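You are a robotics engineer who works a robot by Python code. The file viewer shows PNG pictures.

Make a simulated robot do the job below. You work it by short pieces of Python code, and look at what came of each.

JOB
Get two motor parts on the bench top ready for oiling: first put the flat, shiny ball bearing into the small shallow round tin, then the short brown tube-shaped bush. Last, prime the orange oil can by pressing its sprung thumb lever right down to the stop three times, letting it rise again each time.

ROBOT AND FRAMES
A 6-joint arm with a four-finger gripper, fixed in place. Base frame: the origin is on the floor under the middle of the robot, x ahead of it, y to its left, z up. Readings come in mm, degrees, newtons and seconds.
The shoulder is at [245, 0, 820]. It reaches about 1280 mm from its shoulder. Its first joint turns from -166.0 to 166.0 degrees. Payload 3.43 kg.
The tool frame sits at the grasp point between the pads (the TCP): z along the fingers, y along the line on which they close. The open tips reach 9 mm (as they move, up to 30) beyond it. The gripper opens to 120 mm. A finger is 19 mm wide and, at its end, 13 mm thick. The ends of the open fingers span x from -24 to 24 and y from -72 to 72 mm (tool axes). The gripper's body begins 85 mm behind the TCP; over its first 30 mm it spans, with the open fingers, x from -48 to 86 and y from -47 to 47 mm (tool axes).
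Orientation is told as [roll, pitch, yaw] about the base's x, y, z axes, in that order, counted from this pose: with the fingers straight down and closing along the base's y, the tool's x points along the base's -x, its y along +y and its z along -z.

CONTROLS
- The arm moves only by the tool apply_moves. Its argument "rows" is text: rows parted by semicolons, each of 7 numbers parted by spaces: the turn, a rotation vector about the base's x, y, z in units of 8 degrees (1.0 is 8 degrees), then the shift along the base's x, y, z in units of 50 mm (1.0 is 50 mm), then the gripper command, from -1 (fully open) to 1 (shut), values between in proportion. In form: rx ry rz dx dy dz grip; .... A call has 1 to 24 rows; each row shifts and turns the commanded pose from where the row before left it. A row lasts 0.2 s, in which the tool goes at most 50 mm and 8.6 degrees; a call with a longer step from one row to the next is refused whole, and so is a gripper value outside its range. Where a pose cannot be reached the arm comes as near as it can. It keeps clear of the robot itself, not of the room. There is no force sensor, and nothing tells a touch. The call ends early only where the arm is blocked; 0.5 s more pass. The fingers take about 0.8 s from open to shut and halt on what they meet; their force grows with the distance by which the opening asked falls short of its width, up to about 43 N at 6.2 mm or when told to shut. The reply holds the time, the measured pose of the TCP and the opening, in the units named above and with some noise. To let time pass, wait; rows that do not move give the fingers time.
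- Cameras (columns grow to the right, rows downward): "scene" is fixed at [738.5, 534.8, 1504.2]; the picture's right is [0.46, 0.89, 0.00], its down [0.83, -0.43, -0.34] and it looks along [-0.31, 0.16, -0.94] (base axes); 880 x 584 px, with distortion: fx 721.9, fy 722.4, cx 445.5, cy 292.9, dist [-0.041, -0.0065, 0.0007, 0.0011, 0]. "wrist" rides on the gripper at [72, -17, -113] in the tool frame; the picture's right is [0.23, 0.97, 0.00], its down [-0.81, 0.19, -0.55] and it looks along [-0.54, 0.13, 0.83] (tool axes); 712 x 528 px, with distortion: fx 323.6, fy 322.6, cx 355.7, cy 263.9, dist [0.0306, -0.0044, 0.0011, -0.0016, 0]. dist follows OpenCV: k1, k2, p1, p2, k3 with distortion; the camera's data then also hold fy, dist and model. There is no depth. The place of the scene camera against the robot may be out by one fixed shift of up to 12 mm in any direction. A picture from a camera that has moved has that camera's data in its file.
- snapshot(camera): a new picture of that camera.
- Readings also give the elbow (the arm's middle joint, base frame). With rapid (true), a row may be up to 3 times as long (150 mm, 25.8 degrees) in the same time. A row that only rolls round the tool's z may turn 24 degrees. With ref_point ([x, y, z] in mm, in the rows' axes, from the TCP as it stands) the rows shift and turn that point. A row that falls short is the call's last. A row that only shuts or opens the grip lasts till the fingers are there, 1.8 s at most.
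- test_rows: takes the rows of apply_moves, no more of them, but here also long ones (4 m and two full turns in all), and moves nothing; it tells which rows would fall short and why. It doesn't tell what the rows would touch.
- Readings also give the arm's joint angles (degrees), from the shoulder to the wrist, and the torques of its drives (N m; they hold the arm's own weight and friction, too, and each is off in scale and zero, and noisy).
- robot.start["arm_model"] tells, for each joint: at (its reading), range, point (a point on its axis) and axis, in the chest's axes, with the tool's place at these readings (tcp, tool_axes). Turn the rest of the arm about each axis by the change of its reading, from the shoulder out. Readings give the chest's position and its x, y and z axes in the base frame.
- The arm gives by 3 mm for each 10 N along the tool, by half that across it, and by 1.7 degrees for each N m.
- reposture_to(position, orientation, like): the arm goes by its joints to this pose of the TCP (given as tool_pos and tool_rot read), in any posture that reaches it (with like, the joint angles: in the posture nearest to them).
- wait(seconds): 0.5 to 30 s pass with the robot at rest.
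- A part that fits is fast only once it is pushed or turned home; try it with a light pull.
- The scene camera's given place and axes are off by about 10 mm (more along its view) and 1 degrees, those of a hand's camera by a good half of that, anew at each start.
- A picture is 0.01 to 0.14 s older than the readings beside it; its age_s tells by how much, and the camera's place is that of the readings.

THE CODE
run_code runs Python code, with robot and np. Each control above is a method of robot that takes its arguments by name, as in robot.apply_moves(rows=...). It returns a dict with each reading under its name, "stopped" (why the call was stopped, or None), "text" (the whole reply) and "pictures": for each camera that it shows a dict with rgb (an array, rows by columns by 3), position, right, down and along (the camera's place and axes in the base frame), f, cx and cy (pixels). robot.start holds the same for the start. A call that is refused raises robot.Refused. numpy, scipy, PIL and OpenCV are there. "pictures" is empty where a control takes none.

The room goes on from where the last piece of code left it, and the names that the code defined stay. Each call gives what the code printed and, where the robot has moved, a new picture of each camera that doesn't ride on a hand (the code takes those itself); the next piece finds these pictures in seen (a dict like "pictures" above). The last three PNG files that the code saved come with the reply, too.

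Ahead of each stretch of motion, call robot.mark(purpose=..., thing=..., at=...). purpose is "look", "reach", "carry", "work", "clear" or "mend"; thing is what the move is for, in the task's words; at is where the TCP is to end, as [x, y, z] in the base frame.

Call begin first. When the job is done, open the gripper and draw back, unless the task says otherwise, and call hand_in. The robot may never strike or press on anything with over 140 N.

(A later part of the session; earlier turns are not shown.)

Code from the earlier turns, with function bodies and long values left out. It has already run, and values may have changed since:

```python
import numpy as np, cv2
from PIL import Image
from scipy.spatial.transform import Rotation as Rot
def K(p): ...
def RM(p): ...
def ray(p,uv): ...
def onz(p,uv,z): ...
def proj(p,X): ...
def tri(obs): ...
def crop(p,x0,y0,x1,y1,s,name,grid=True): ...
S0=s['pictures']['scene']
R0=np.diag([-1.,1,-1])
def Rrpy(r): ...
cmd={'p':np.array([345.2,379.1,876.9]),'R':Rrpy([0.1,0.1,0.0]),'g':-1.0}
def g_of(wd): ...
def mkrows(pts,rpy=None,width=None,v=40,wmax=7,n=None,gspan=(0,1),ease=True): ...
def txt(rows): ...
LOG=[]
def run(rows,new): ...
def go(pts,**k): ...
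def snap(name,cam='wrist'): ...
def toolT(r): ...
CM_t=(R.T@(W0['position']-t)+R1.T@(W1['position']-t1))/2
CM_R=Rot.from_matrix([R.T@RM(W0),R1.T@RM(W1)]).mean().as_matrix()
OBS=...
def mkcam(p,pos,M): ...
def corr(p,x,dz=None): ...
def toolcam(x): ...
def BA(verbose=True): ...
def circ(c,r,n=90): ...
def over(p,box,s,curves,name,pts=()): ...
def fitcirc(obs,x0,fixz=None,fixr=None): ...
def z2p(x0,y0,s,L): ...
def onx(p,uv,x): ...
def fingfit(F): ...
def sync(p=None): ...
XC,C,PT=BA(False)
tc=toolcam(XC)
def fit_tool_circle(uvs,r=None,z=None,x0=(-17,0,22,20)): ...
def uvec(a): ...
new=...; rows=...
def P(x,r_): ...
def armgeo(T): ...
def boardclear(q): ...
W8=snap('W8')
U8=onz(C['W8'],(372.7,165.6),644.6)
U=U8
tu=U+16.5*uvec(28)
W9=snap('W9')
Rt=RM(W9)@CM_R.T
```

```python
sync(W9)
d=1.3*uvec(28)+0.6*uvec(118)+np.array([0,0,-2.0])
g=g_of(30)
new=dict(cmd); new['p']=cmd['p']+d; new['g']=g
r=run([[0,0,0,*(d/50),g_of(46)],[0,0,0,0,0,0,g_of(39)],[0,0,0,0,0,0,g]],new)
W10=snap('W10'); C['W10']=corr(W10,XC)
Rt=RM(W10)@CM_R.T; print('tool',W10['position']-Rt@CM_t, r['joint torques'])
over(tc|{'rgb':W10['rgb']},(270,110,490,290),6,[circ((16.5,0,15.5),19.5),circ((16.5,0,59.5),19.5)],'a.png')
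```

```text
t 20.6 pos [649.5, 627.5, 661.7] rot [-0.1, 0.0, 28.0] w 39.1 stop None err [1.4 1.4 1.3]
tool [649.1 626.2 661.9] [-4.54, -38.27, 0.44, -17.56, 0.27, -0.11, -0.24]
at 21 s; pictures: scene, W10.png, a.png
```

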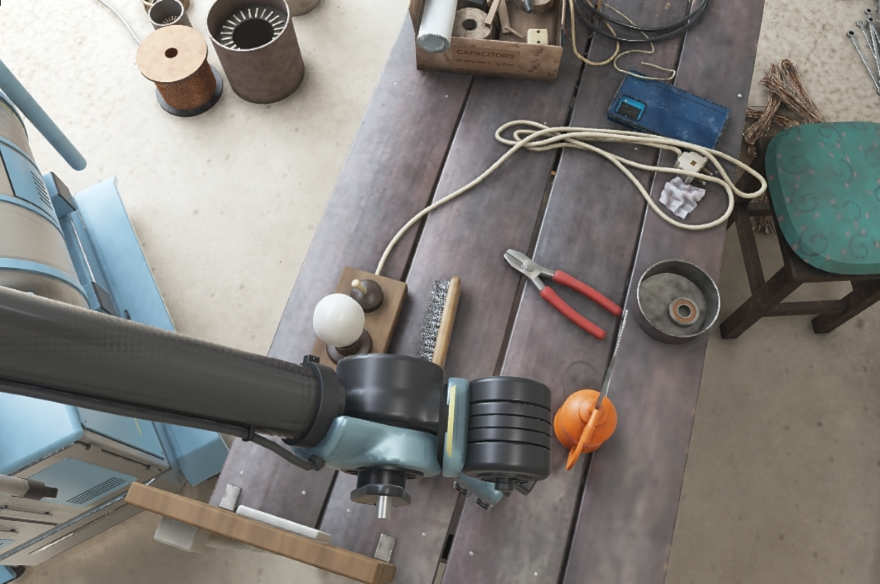

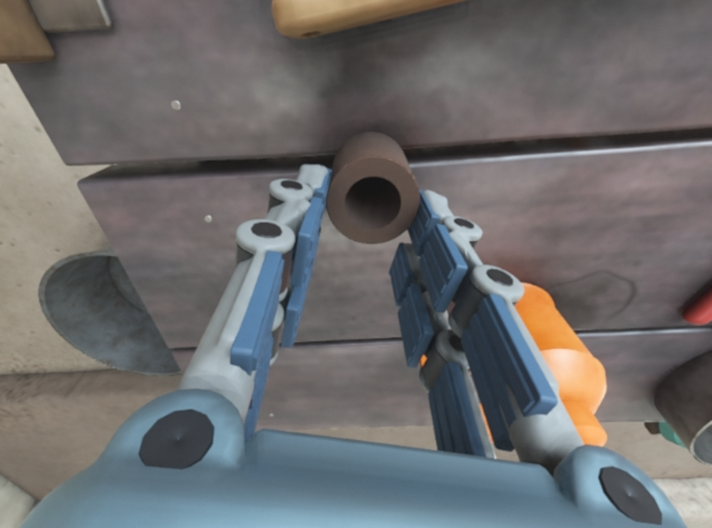

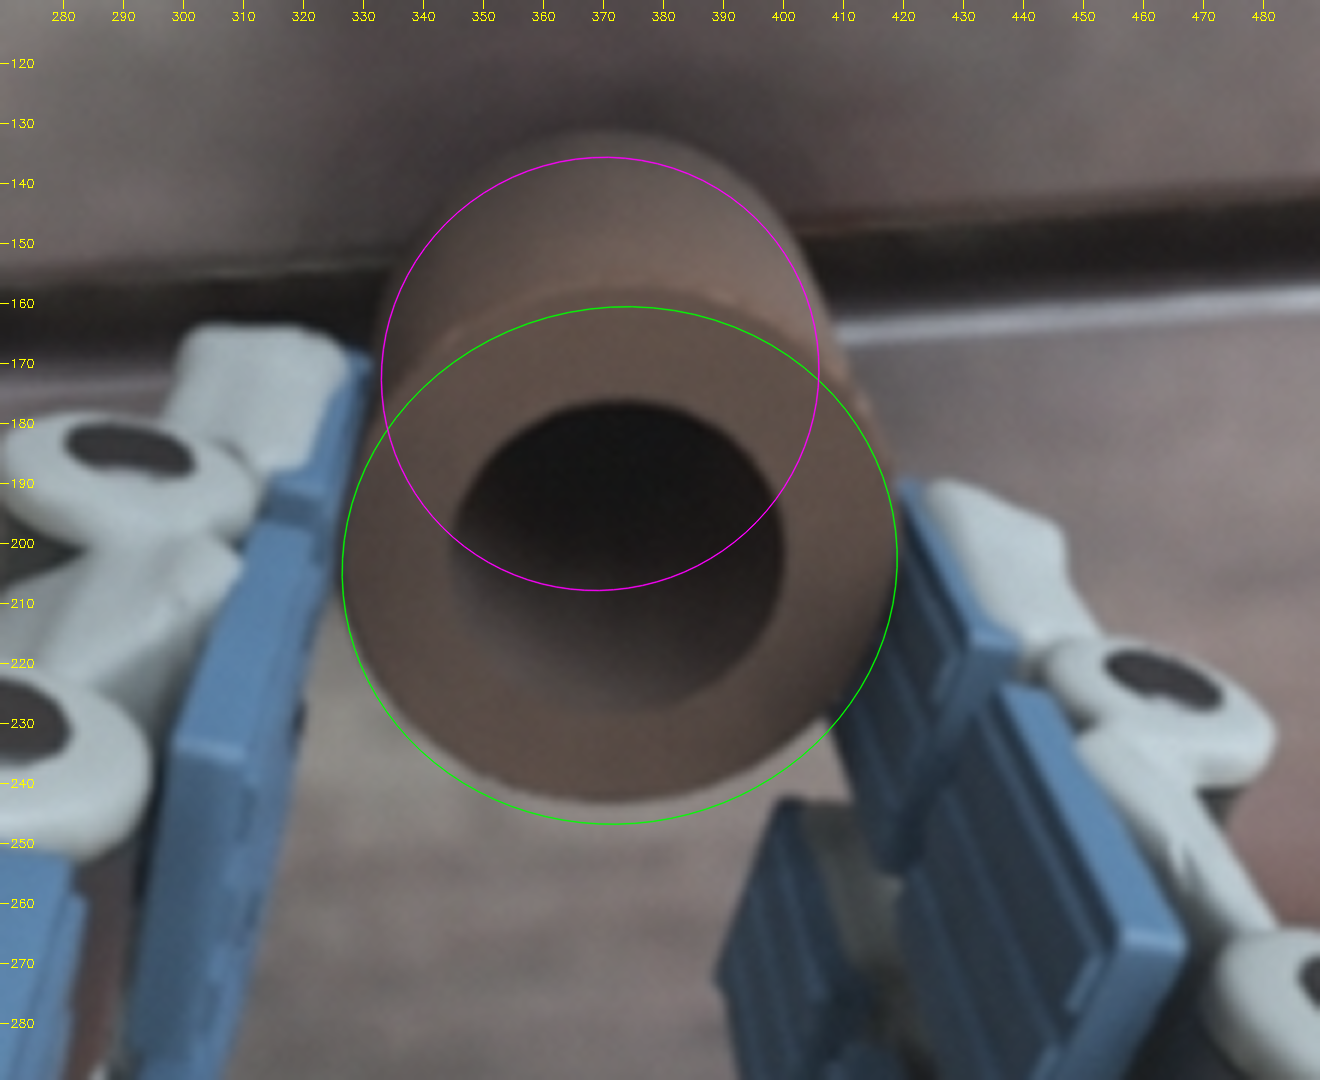

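```python
sync(W10); Zg2=cmd['p'][2]
x,y,_=cmd['p']
robot.mark(purpose='carry',thing='brown bush',at=[565,949,665])
rows,new=mkrows([(x,y,720),(x-3,y+3,800),(600,710,870),(562,900,870),(564.6,949,790),(564.6,949,722)],rpy=[0,0,28],v=38)
print(len(rows),robot.test_rows(rows=txt(rows))['text'])
r=run(rows,new)
W11=snap('W11'); C['W11']=corr(W11,XC)
Rt=RM(W11)@CM_R.T; print('tool',W11['position']-Rt@CM_t, r['joint torques'])
over(C['W11'],(240,70,490,300),5,[circ((572.9,951.7,640),53.3),circ((572.5,951.2,603.5),49.8),circ((588.3,959,615.5),20)],'a.png')
```

```text
18 every row is in reach
t 24.6 pos [565.4, 948.3, 719.6] rot [-0.1, 0.0, 28.0] w 39.1 stop None err [ 0.8 -0.7 -2.4]
tool [565.5 947.3 719.1] [-5.28, -53.53, 0.23, -23.43, 0.09, -0.08, -0.12]
at 25 s; pictures: scene, W11.png, a.png
```

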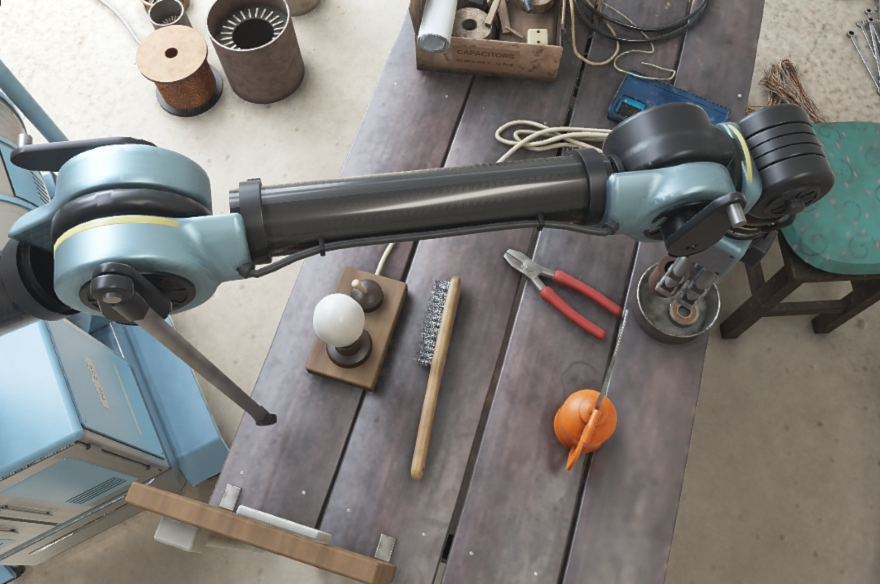

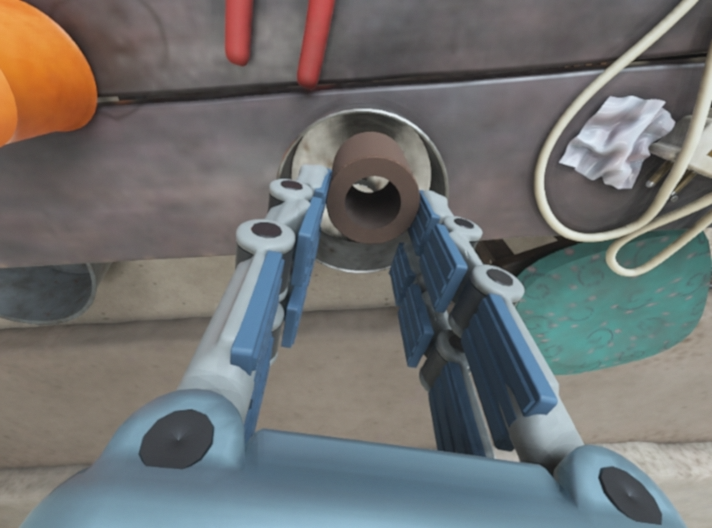

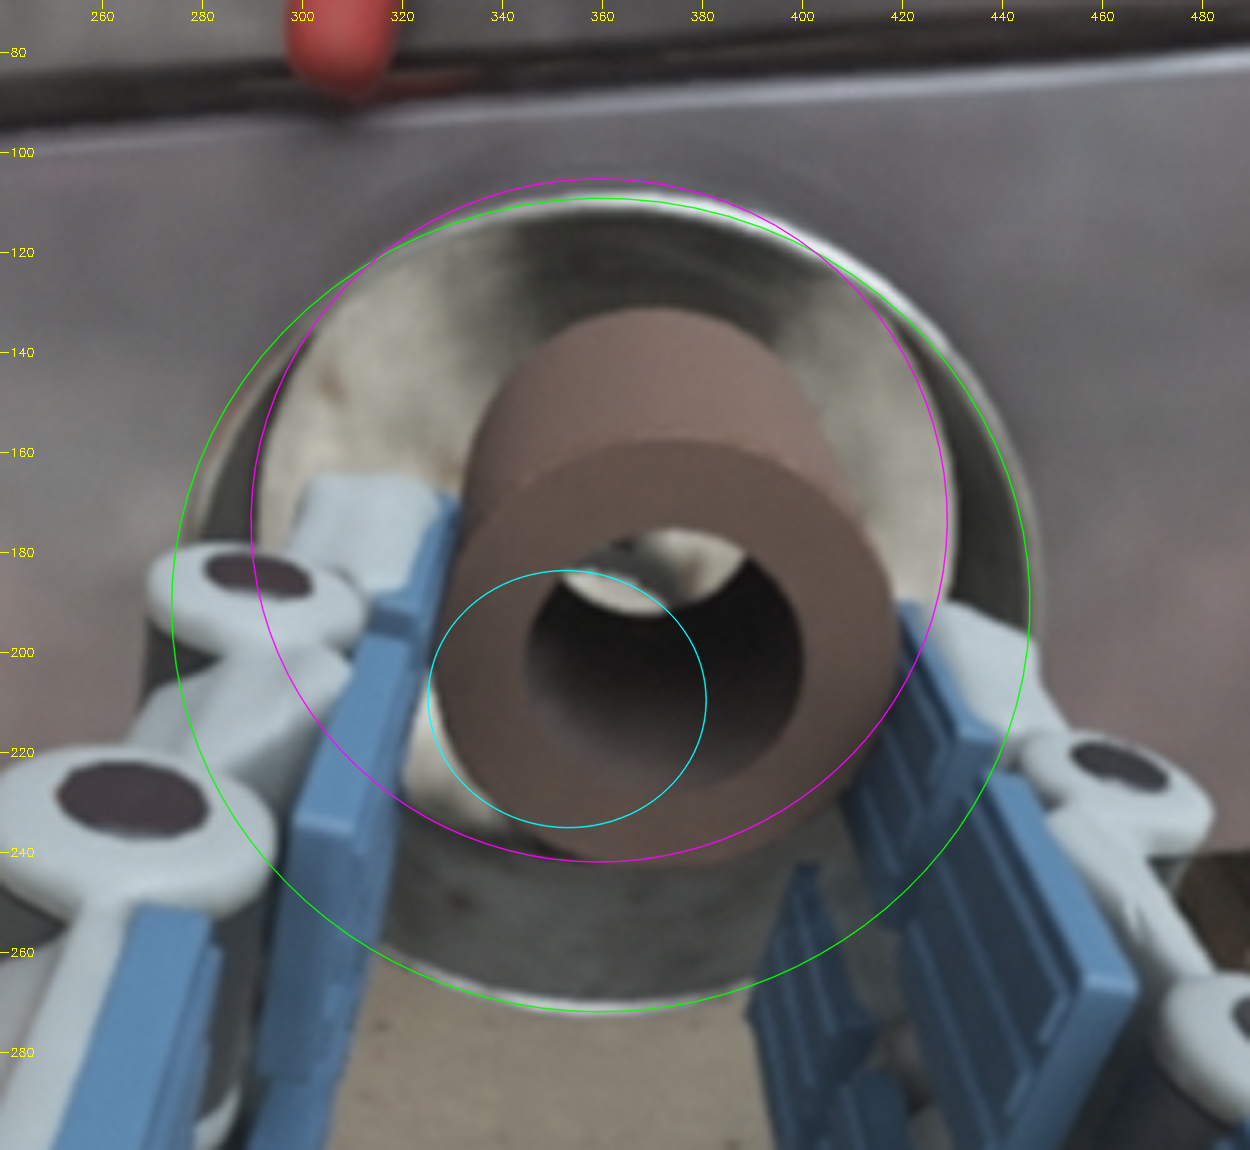

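```python
cmd['p']=np.array([565.8,947.2,719.4])
r=go([(564.6,949.0,665.3)],v=15)
W12=snap('W12'); C['W12']=corr(W12,XC)
Rt=RM(W12)@CM_R.T; print('tool',W12['position']-Rt@CM_t, r['joint torques'])
over(C['W12'],(220,90,510,340),5,[circ((572.9,951.7,640),53.3),circ((572.5,951.2,603.5),49.8),circ((588.3,959,615.5),20)],'a.png')
```

```text
t 26.3 pos [563.1, 950.5, 665.4] rot [-0.1, 0.0, 28.0] w 39.1 stop None err [-1.5  1.5  0.1]
tool [563.7 948.6 665.4] [-4.95, -55.6, 0.43, -21.98, -0.06, 0.02, -0.18]
at 26 s; pictures: scene, W12.png, a.png
```

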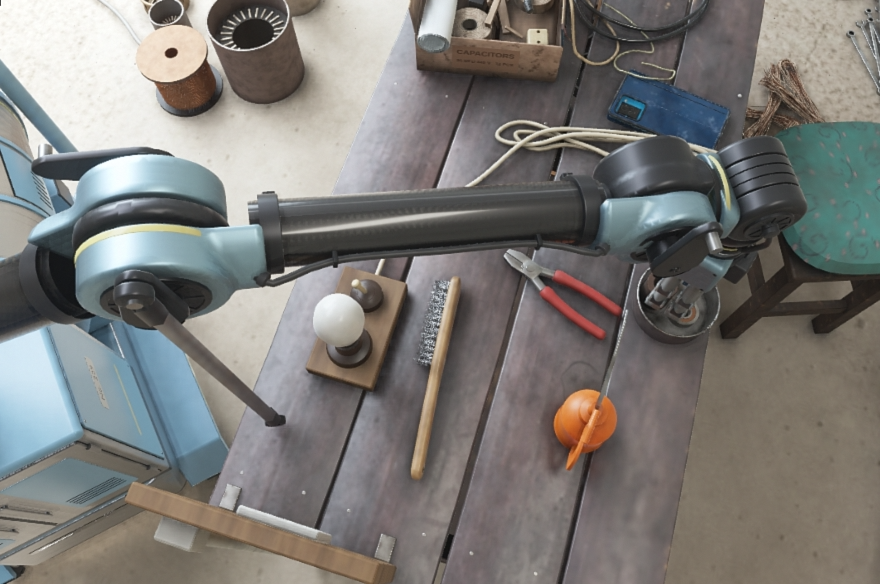

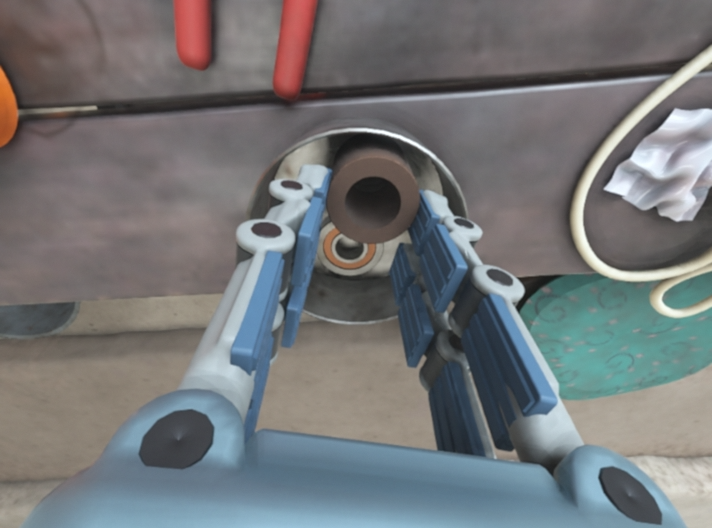

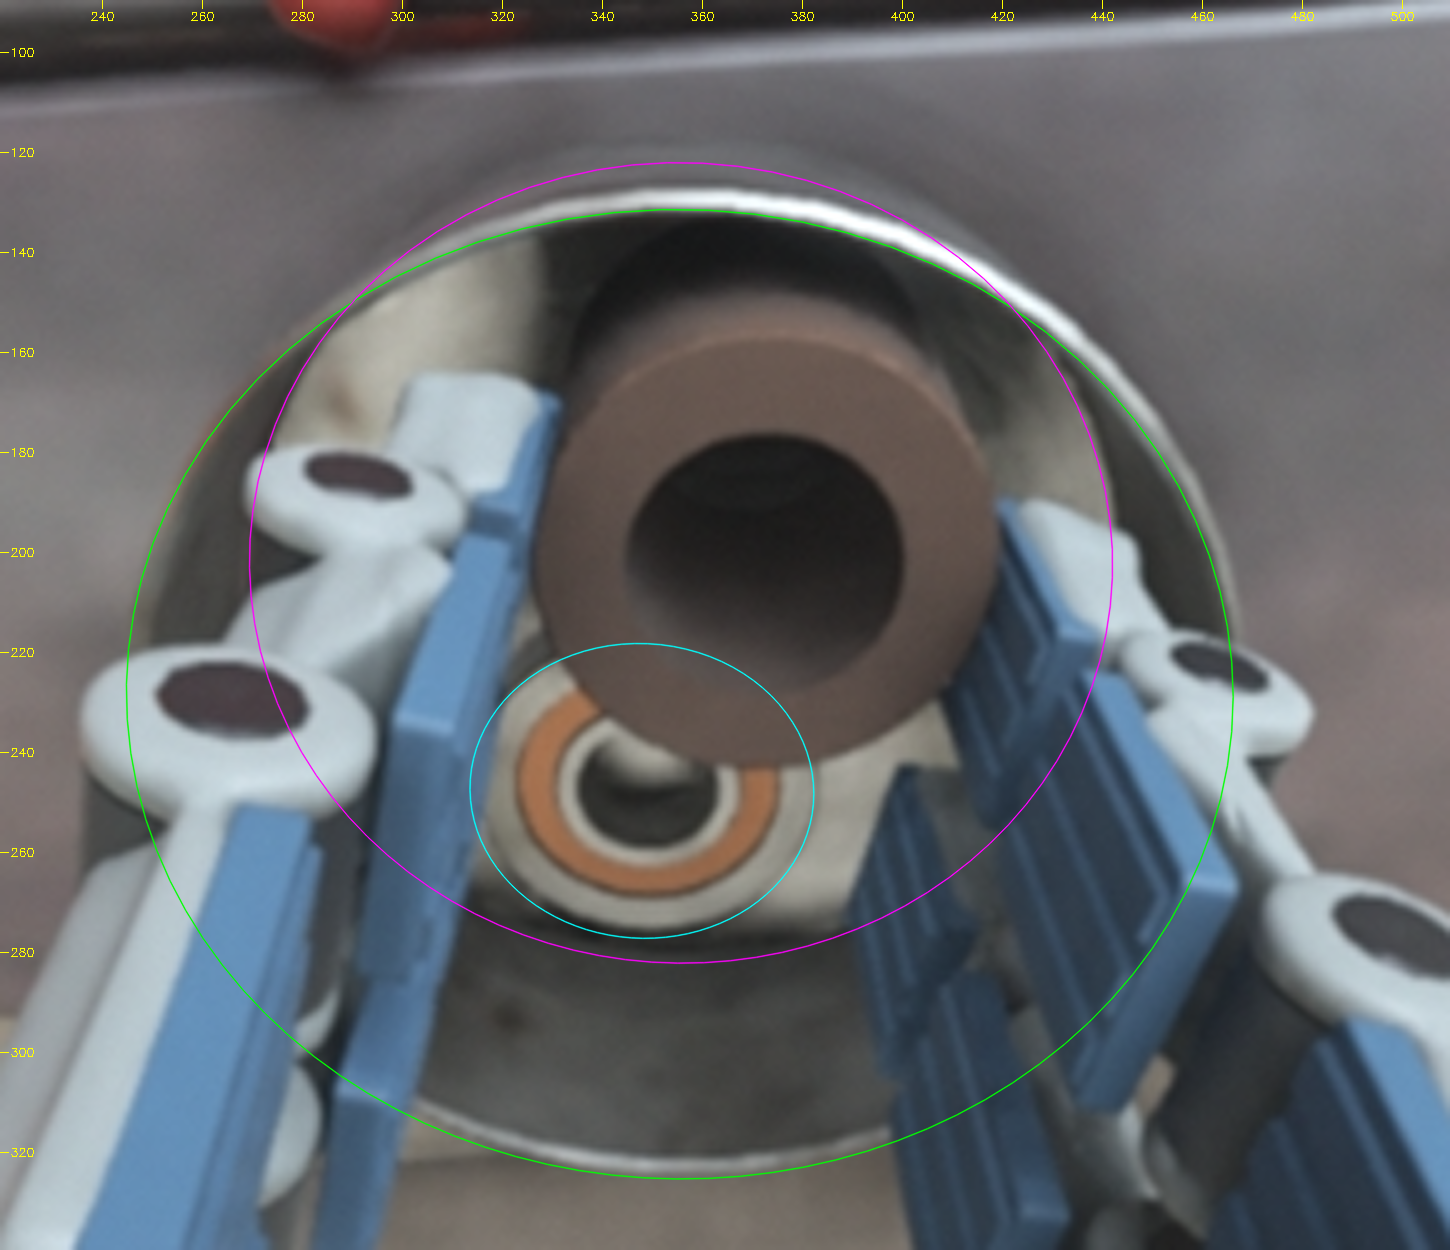

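```python
sync(W12)
new=dict(cmd); new['p']=cmd['p']+np.array([0,0,-1.0])
r=run([[0,0,0,0,0,-1.0/50,cmd['g']]],new); print(r['joint torques'])
robot.mark(purpose='clear',thing='brown bush',at=[564,949,760])
new=dict(cmd); new['g']=g_of(44)
r=run([[0,0,0,0,0,0,new['g']]],new); print(r['joint torques'])
W13=snap('W13'); C['W13']=corr(W13,XC)
Rt=RM(W13)@CM_R.T; print('tool',W13['position']-Rt@CM_t)
H=PT['hinge']; SP=PT['spout']; e=(H-SP)*[1,1,0]; e/=np.linalg.norm(e); nrm=np.array([-e[1],e[0],0])
print(H,SP,e*100)
def onplane(p,uv,P0,n):
    o,d=ray(p,uv); return o+d*((P0-o)@n)/(d@n)
def rect(p,name,s=6,a=(-70,100),z=(590,740),off=0):
    A,Z=np.meshgrid(np.arange(a[0],a[1],1/s),np.arange(z[1],z[0],-1/s))
    X=np.array([H[0],H[1],0])+off*nrm+A.reshape(-1,1)*e+Z.reshape(-1,1)*np.array([0,0,1.])
    c=(X-p['position'])@RM(p); xn=c[:,0]/c[:,2]; yn=c[:,1]/c[:,2]; k1,k2,p1,p2,_=p['dist']; r2=xn*xn+yn*yn; f=1+k1*r2+k2*r2*r2
    u=p['f']*(xn*f+2*p1*xn*yn+p2*(r2+2*xn*xn))+p['cx']; v=p['fy']*(yn*f+p1*(r2+2*yn*yn)+2*p2*xn*yn)+p['cy']
    im=cv2.remap(p['rgb'],u.reshape(A.shape).astype('f4'),v.reshape(A.shape).astype('f4'),cv2.INTER_CUBIC)
    for aa in range(a[0],a[1],10):
        cv2.line(im,((aa-a[0])*s,0),((aa-a[0])*s,10),(255,255,0),1); cv2.putText(im,str(aa),((aa-a[0])*s-8,24),0,.4,(255,255,0),1)
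    for zz in range(z[0],z[1],10):
        cv2.line(im,(0,(z[1]-zz)*s),(10,(z[1]-zz)*s),(255,255,0),1); cv2.putText(im,str(zz),(12,(z[1]-zz)*s+4),0,.4,(255,255,0),1)
    if name: Image.fromarray(im).save(name)
    return im
rect(C['W1'],'a.png'); crop(S0,545,380,625,480,12,'b.png')
```

```text
t 26.6 pos [562.7, 950.3, 665.0] rot [-0.1, 0.0, 28.0] w 39.1 stop None err [-0.7  0.8  0.6]
[-4.78, -54.65, 0.31, -22.08, 0.05, 0.04, -0.1]
t 27.2 pos [562.3, 950.6, 666.1] rot [-0.1, 0.1, 28.2] w 43.9 stop None err [-1.1  1.1  1.7]
[-4.01, -53.51, -0.24, -21.5, 0.07, 0.02, -0.22]
tool [562.4 950.7 665.4]
[649.6 762.5 705.5] [579.6 832.  764.7] [ 70.9 -70.5  -0. ]
at 27 s; pictures: scene, W13.png, a.png, b.png
```

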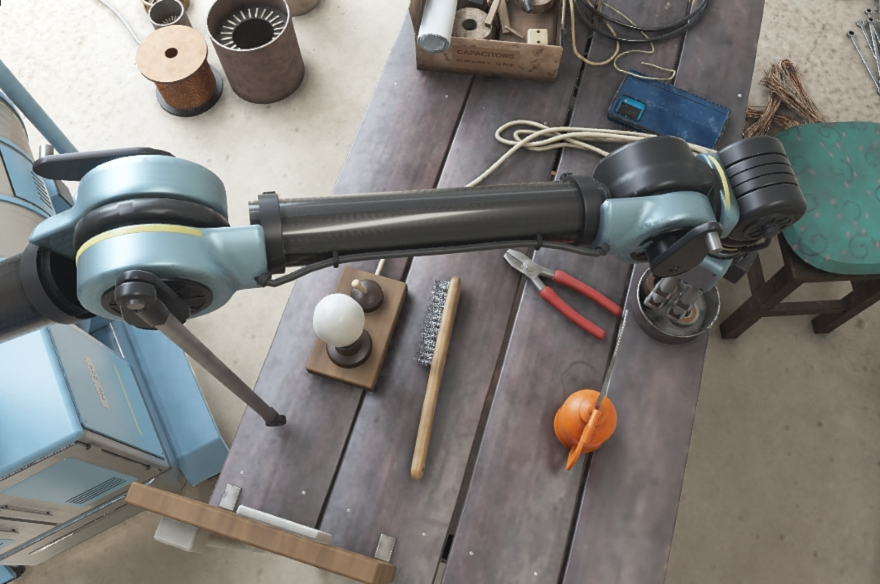

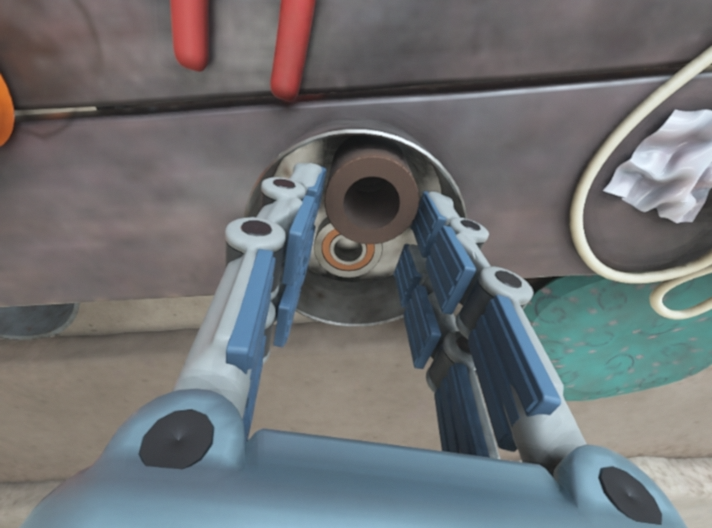

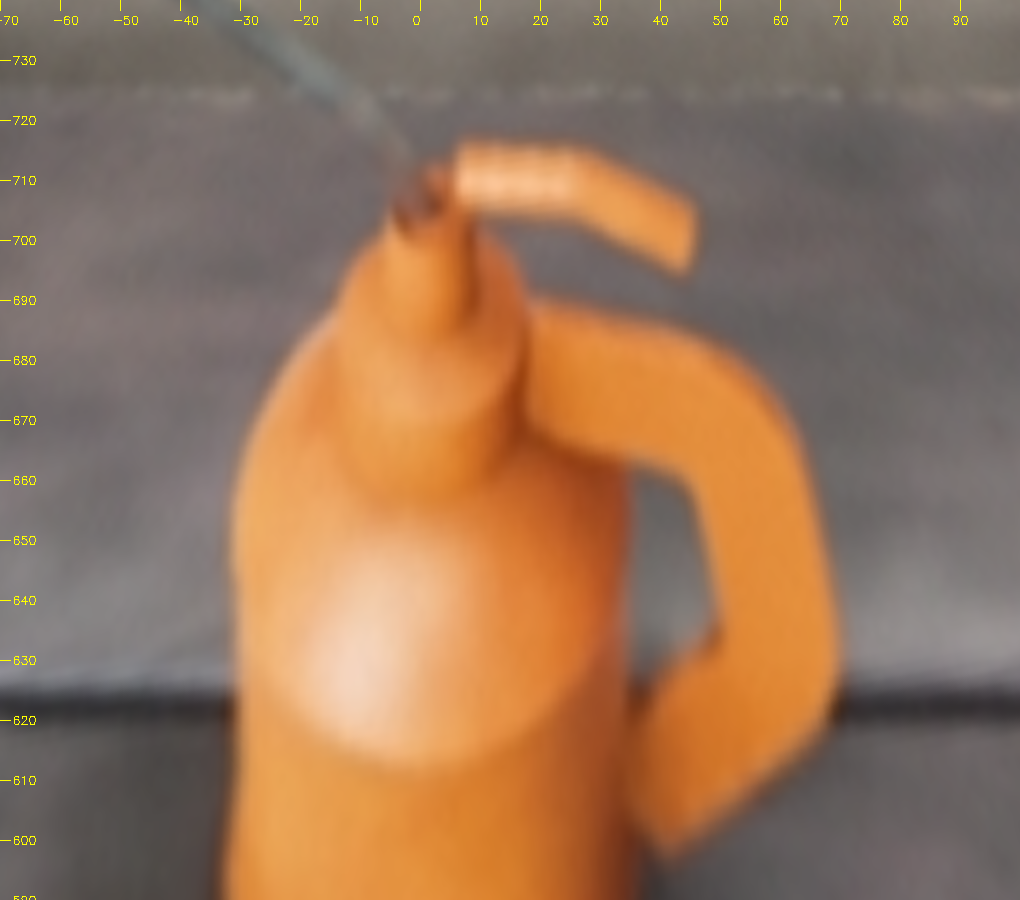

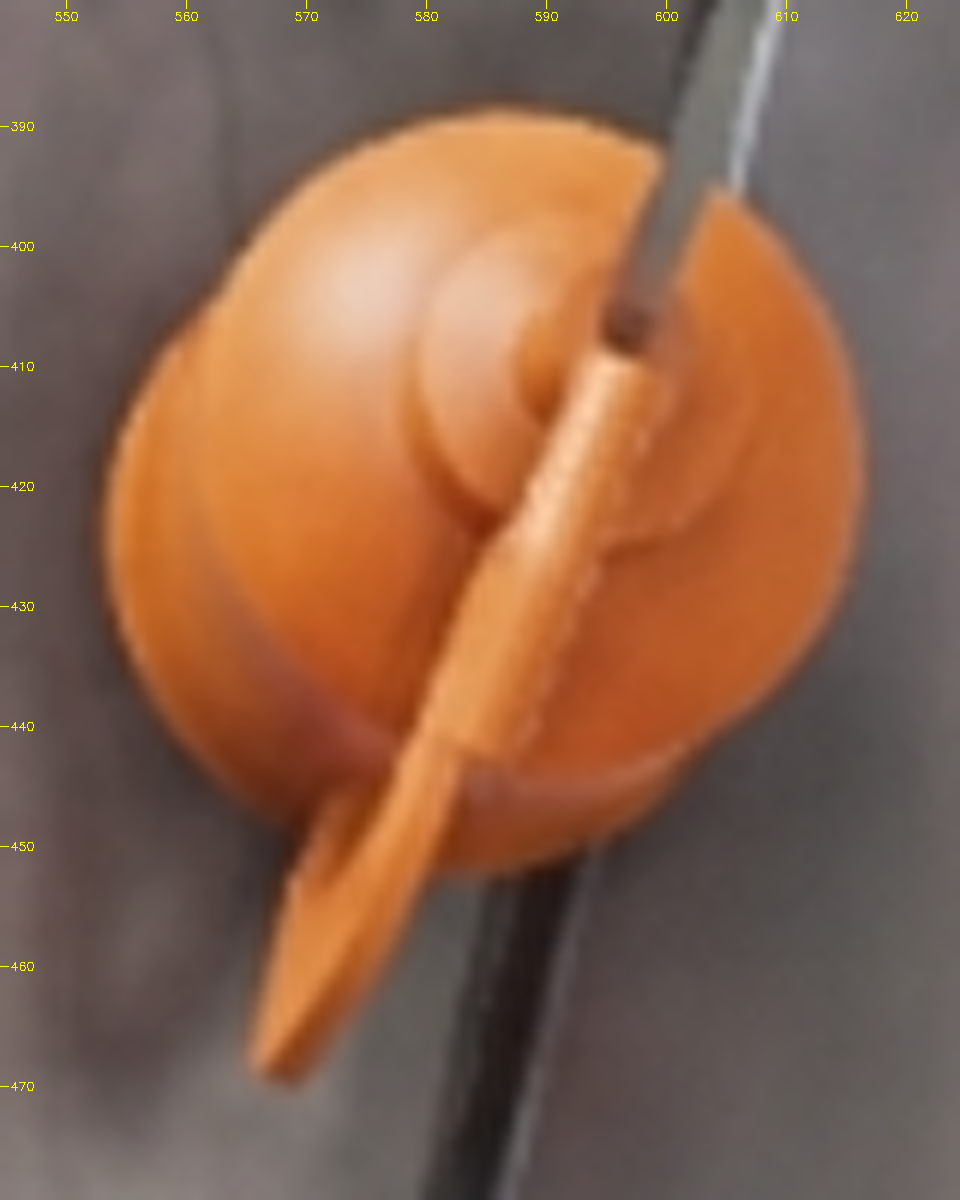

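```python
sync(W13); x,y,_=cmd['p']
tl=np.array([H[0],H[1],0])+33*e+16*uvec(45); print(tl, [round(boardclear(armgeo((tl[0],tl[1],z))[1])) for z in (850,790,725)])
rows,new=mkrows([(x,y,710),(x,y,780),(585,905,845),(665,778,850),(tl[0],tl[1],815),(tl[0],tl[1],778)],rpy=[0,0,45],width=0,v=38,gspan=(0.25,0.8))
# keep the yaw until the tips are out of the tin
rows=np.array(rows); tot=rows[:,:3].sum(0); wv=np.linalg.norm(rows[:,3:6],axis=1); wv[:2]=0; rows[:,:3]=np.outer(wv/wv.sum(),tot)
print(np.c_[np.cumsum(rows[:,3:6]*50,axis=0)+cmd['p'],rows[:,6]]); print(robot.test_rows(rows=txt(rows))['text'])
robot.mark(purpose='reach',thing='thumb lever of the oil can',at=[round(tl[0]),round(tl[1]),742])
r=run(rows,new)
W14=snap('W14'); C['W14']=corr(W14,XC)
Rt=RM(W14)@CM_R.T; print('tool',W14['position']-Rt@CM_t, r['joint torques'])
crop(W14,280,100,500,300,6,'a.png')
```

```text
[684.3 750.6   0. ] [53, 41, 26]
[[562.4 950.6 677.    0.3]
 [562.4 950.6 705.1   0.3]
 [562.4 950.6 742.7   0.3]
 [565.2 944.9 779.4   0.3]
 [573.5 928.3 811.8   0.4]
 [587.8 902.3 834.1   0.5]
 [606.4 871.4 844.2   0.7]
 [626.1 839.7 847.6   0.8]
 [646.2 808.  847.2   0.9]
 [666.2 777.  841.2   1. ]
 [681.4 754.7 816.6   1. ]
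 [684.3 750.6 789.3   1. ]
 [684.3 750.6 778.    1. ]]
every row is in reach
t 30.2 pos [685.0, 748.0, 778.4] rot [0.1, 0.0, 45.0] w 0.0 stop None err [ 0.7 -2.6  0.4]
tool [686.7 747.1 777.6] [-4.17, -43.55, -0.06, -21.38, -0.08, 0.12, -0.13]
at 30 s; pictures: scene, W14.png, a.png
```

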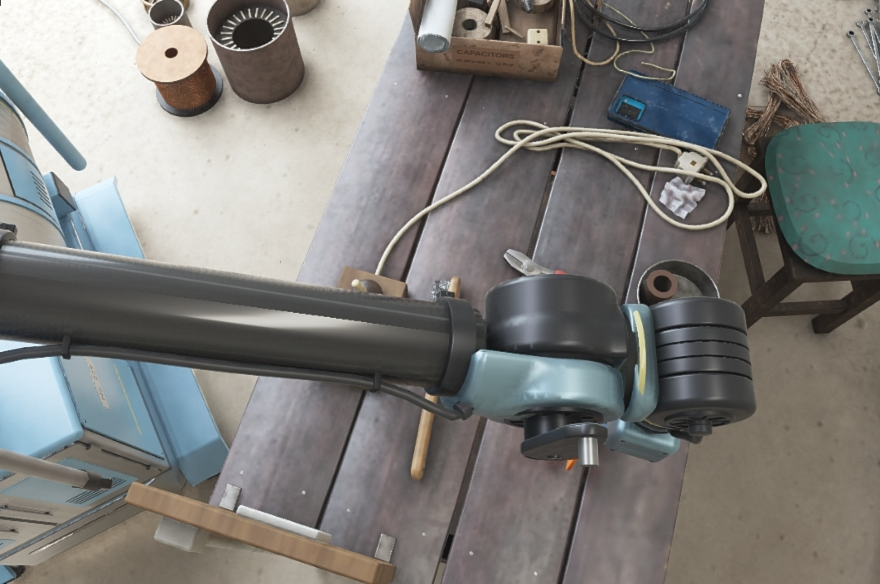

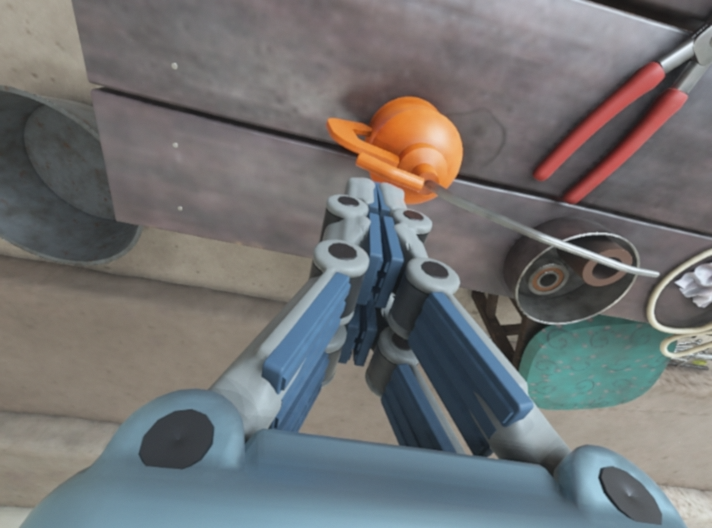

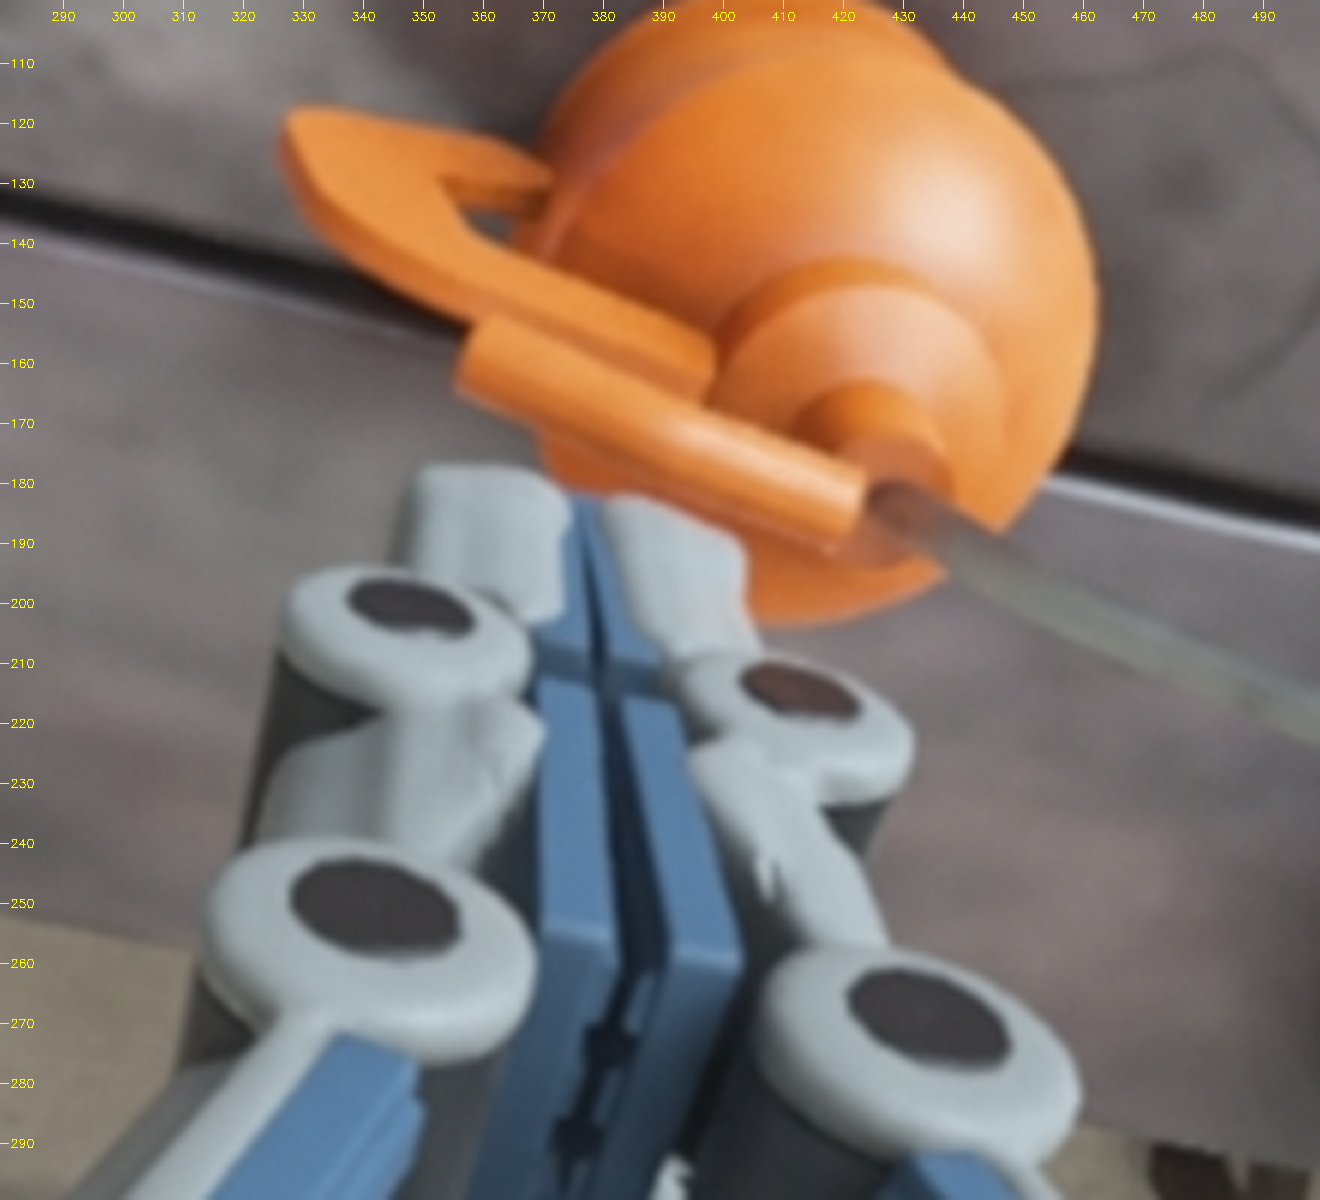

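```python
S3=seen['scene']
OBS['hinge']['W14']=(428,183.5); OBS['spout']['W14']=(658,274.5)
OBS['lev_in']={'S0':(596,409.6),'W1':(332.3,334),'W14':(422.5,183.3)}
OBS['lev_tip']={'S0':(583.4,442),'W1':(298,323.7),'W14':(358.5,158)}
C_old=dict(C)
XC,Cn,PT=BA(); C.update(Cn); tc=toolcam(XC)
H=PT['hinge']; SP=PT['spout']; e=(PT['lev_tip']-SP)*[1,1,0]; e/=np.linalg.norm(e); nrm=np.array([-e[1],e[0],0])
for n in ('hinge','lev_in','lev_tip','spout'): print(n,(PT[n]-H)@e,(PT[n]-H)@nrm,PT[n][2])
print(np.degrees(np.arctan2(e[1],e[0])))
rect(C['W14'],'a.png',s=8,a=(-40,80),z=(640,760))
print('closed tip',onx(tc,(376.5,182),24),onx(tc,(350,177.5),24),onx(tc,(402,189.5),24))
crop(S3,40,430,200,540,7,'b.png')
print(r['elbow'],P([15,-80,-395],r),proj(C['S0'],P([15,-80,-395],r)),armgeo(r['tool_pos']))
```

```text
cost 22.2426985351643 wrist [-2.2 -2.9  1.3] [0.35, 0.05, 0.37] scene [-14.6  -8.2   6.7] [0.62, 0.98, -0.86] fing [ 1.2 -0.   0.2]
bearing [546.1 690.2 610.9] sd [0.8 1.  2.3] {'S0': [-0.4, 0.7], 'W1': [0.0, 0.0], 'W2': [0.1, 0.0], 'W3': [0.2, 0.1]}
bush [634.7 616.9 644.3] sd [0.9 0.7 1.8] {'S0': [-0.4, 0.2], 'W1': [-0.0, -0.2], 'W0': [-0.0, 0.2], 'W2': [0.2, 0.2]}
nail1 [672.6 525.8 600.4] sd [1.1 0.9 1.9] {'S0': [0.2, -0.1], 'W1': [-0.1, -0.5], 'W2': [0.0, 0.2]}
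nail2 [604.6 458.3 600.2] sd [1.  1.  2.1] {'S0': [0.4, -0.1], 'W1': [-0.1, -0.2]}
br1 [647.4 481.1 601.3] sd [1.1 1.  2.5] {'S0': [-0.2, 0.0], 'W1': [0.0, 0.1]}
br2 [660.9 494.1 602.2] sd [1.1 1.  2.5] {'S0': [0.1, -0.0], 'W1': [-0.0, -0.0]}
lb1 [486.3 549.7 618.5] sd [0.8 0.8 2.1] {'S0': [-0.9, -0.3], 'W1': [-0.1, 0.6], 'W0': [-0.2, -0.1]}
lb2 [380.9 653.8 620.7] sd [0.8 0.9 2.1] {'S0': [0.5, 0.2], 'W1': [0.1, -0.3], 'W0': [0.0, 0.1]}
pivot [438.8 810.7 612.4] sd [0.8 1.8 2.4] {'W1': [0.4, -0.0], 'W0': [0.9, 0.6], 'W2': [-0.5, -0.5]}
pltip [402.3 796.1 612. ] sd [0.8 1.2 2.1] {'S0': [0.3, 0.6], 'W1': [0.0, 0.2], 'W0': [-0.3, -0.2], 'W2': [0.3, 0.0]}
hinge [650.4 762.4 705. ] sd [0.7 1.  2.1] {'S0': [-0.1, 0.2], 'W1': [-0.7, -0.4], 'W14': [0.4, 0.3]}
spout [580.  832.6 764.8] sd [0.6 1.1 1.6] {'S0': [0.1, -0.1], 'W1': [0.1, 0.4], 'W14': [-0.1, -0.2]}
knob [366.6 591.4 662.4] sd [0.9 1.  2.1] {'S0': [0.1, -0.2], 'W0': [-0.1, 0.0]}
ph1 [563.9 846.5 607.9] sd [0.9 1.9 3.1] {'S0': [0.1, -0.5], 'W1': [-0.5, -0.2]}
ph2 [546.7 887.4 603.2] sd [1.  2.1 3.2] {'S0': [0.1, -0.6], 'W1': [-0.6, -0.1]}
lev_in [653.2 757.5 711.8] sd [0.6 1.  2. ] {'S0': [-0.3, -0.0], 'W1': [0.3, 0.1], 'W14': [-0.2, 0.1]}
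lev_tip [677.1 727.7 706.1] sd [0.7 0.9 2. ] {'S0': [0.3, 0.0], 'W1': [0.2, 0.1], 'W14': [-0.1, -0.2]}
[[-0.2  0.1  0.2  0.2  0.3  0.1 -0.1 -1.1]
 [ 0.1 -0.9  1.  -0.1 -0.9 -0.2  0.1  1.1]]
hinge 0.0 0.0 705.0351590285296
lev_in 5.503822981838156 -1.2831394192146424 711.8403429672072
lev_tip 43.6090667335487 -3.9935285463813415 706.103227595571
spout -99.26868652036482 -3.9935285463813344 764.8428147948337
-47.217131863711344
closed tip [24.   0.2 26. ] [ 24.  -11.6  24. ] [24.  11.6 23.8]
[417.8, 299.6, 1179.4] [494.7 273.  784.4] [[109.4 483.6]] (array([ 418.3,  306.7, 1172. ]), array([497.2, 281.7, 772. ]))
at 30 s; pictures: a.png, b.png
```

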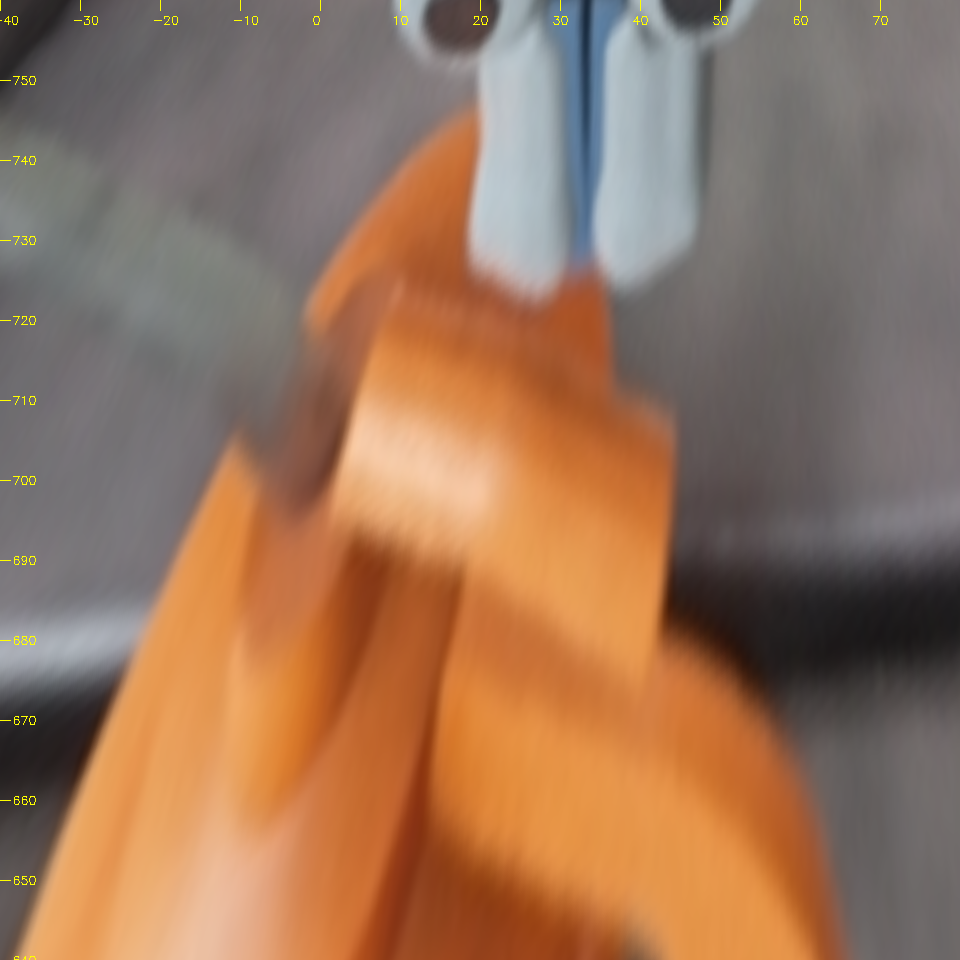

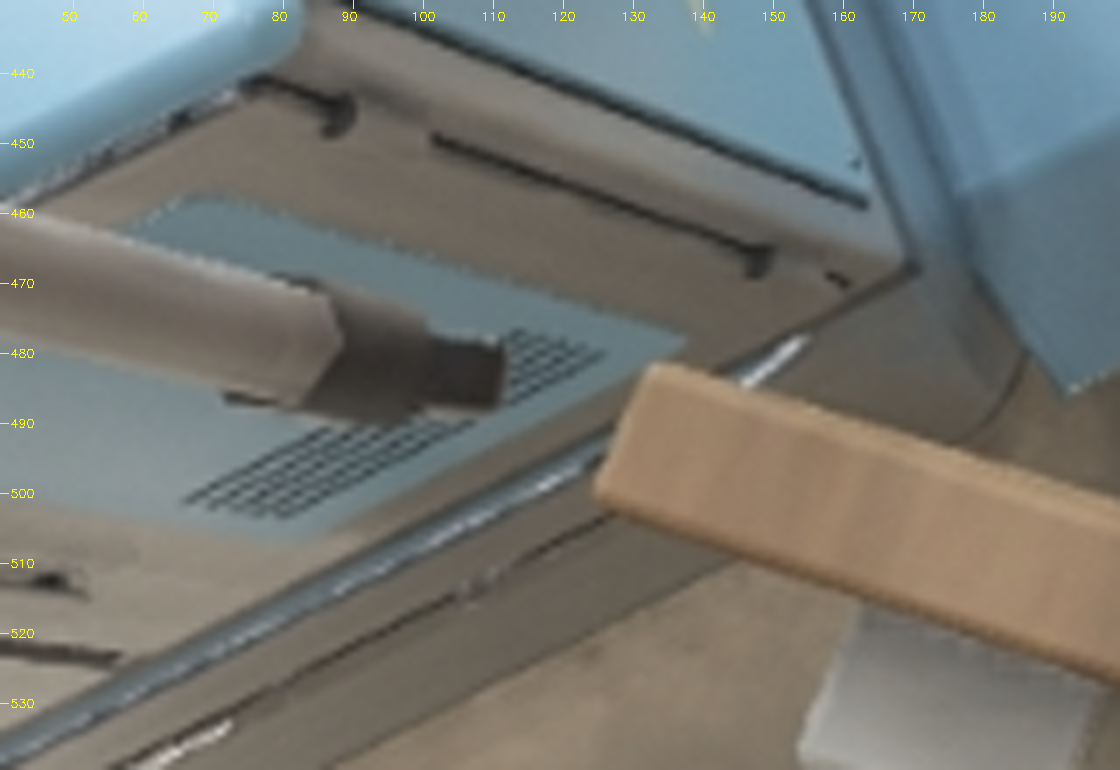

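```python
LI=PT['lev_in'].copy(); LT=PT['lev_tip'].copy(); el=(LT-LI)*[1,1,0]; el/=np.linalg.norm(el)
RP=[0,-10,40]; RT=Rrpy(RP).as_matrix()@R0
CP=np.array([15.5,0,26.5])
def tcp_for(s_,z): 
    q=LI+s_*el; q[2]=z; return q-RT@CP
print(RT*100,tcp_for(29,712))
sync(W14)
tgt=tcp_for(29,720)
rows,new=mkrows([tgt],rpy=RP,v=15)
print(robot.test_rows(rows=txt(rows))['text'])
robot.mark(purpose='reach',thing='thumb lever of the oil can',at=[round(v_) for v_ in tcp_for(29,712)])
r=run(rows,new)
def look(name):
    p=snap(name); C[name]=corr(p,XC); Rt=RM(p)@CM_R.T; t_=p['position']-Rt@CM_t
    t2=(t_+np.array(LOG[-1]['tool_pos']))/2; q=t2+Rt@CP
    print(name,'tool',t2,'tip s %.1f n %.1f z %.1f'%((q-LI)@el,(q-LI)@np.array([-el[1],el[0],0]),q[2]),LOG[-1]['joint torques'])
    return p
W15=look('W15')
over(C['W15'],(310,120,490,270),7,[np.array([LI,LT])],'a.png',pts=[H])
```

```text
[[-75.4 -64.3  13.3]
 [-63.3  76.6  11.2]
 [-17.4   0.  -98.5]] [679.5 741.8 740.8]
every row is in reach
t 31.7 pos [678.6, 743.4, 749.3] rot [0.2, -10.0, 40.3] w 0.0 stop None err [-0.9  1.6  0.5]
W15 tool [678.6 742.3 748.7] tip s 28.0 n -0.4 z 720.0 [-3.91, -42.39, 0.19, -20.14, -0.15, -0.28, -0.27]
at 32 s; pictures: scene, W15.png, a.png
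```

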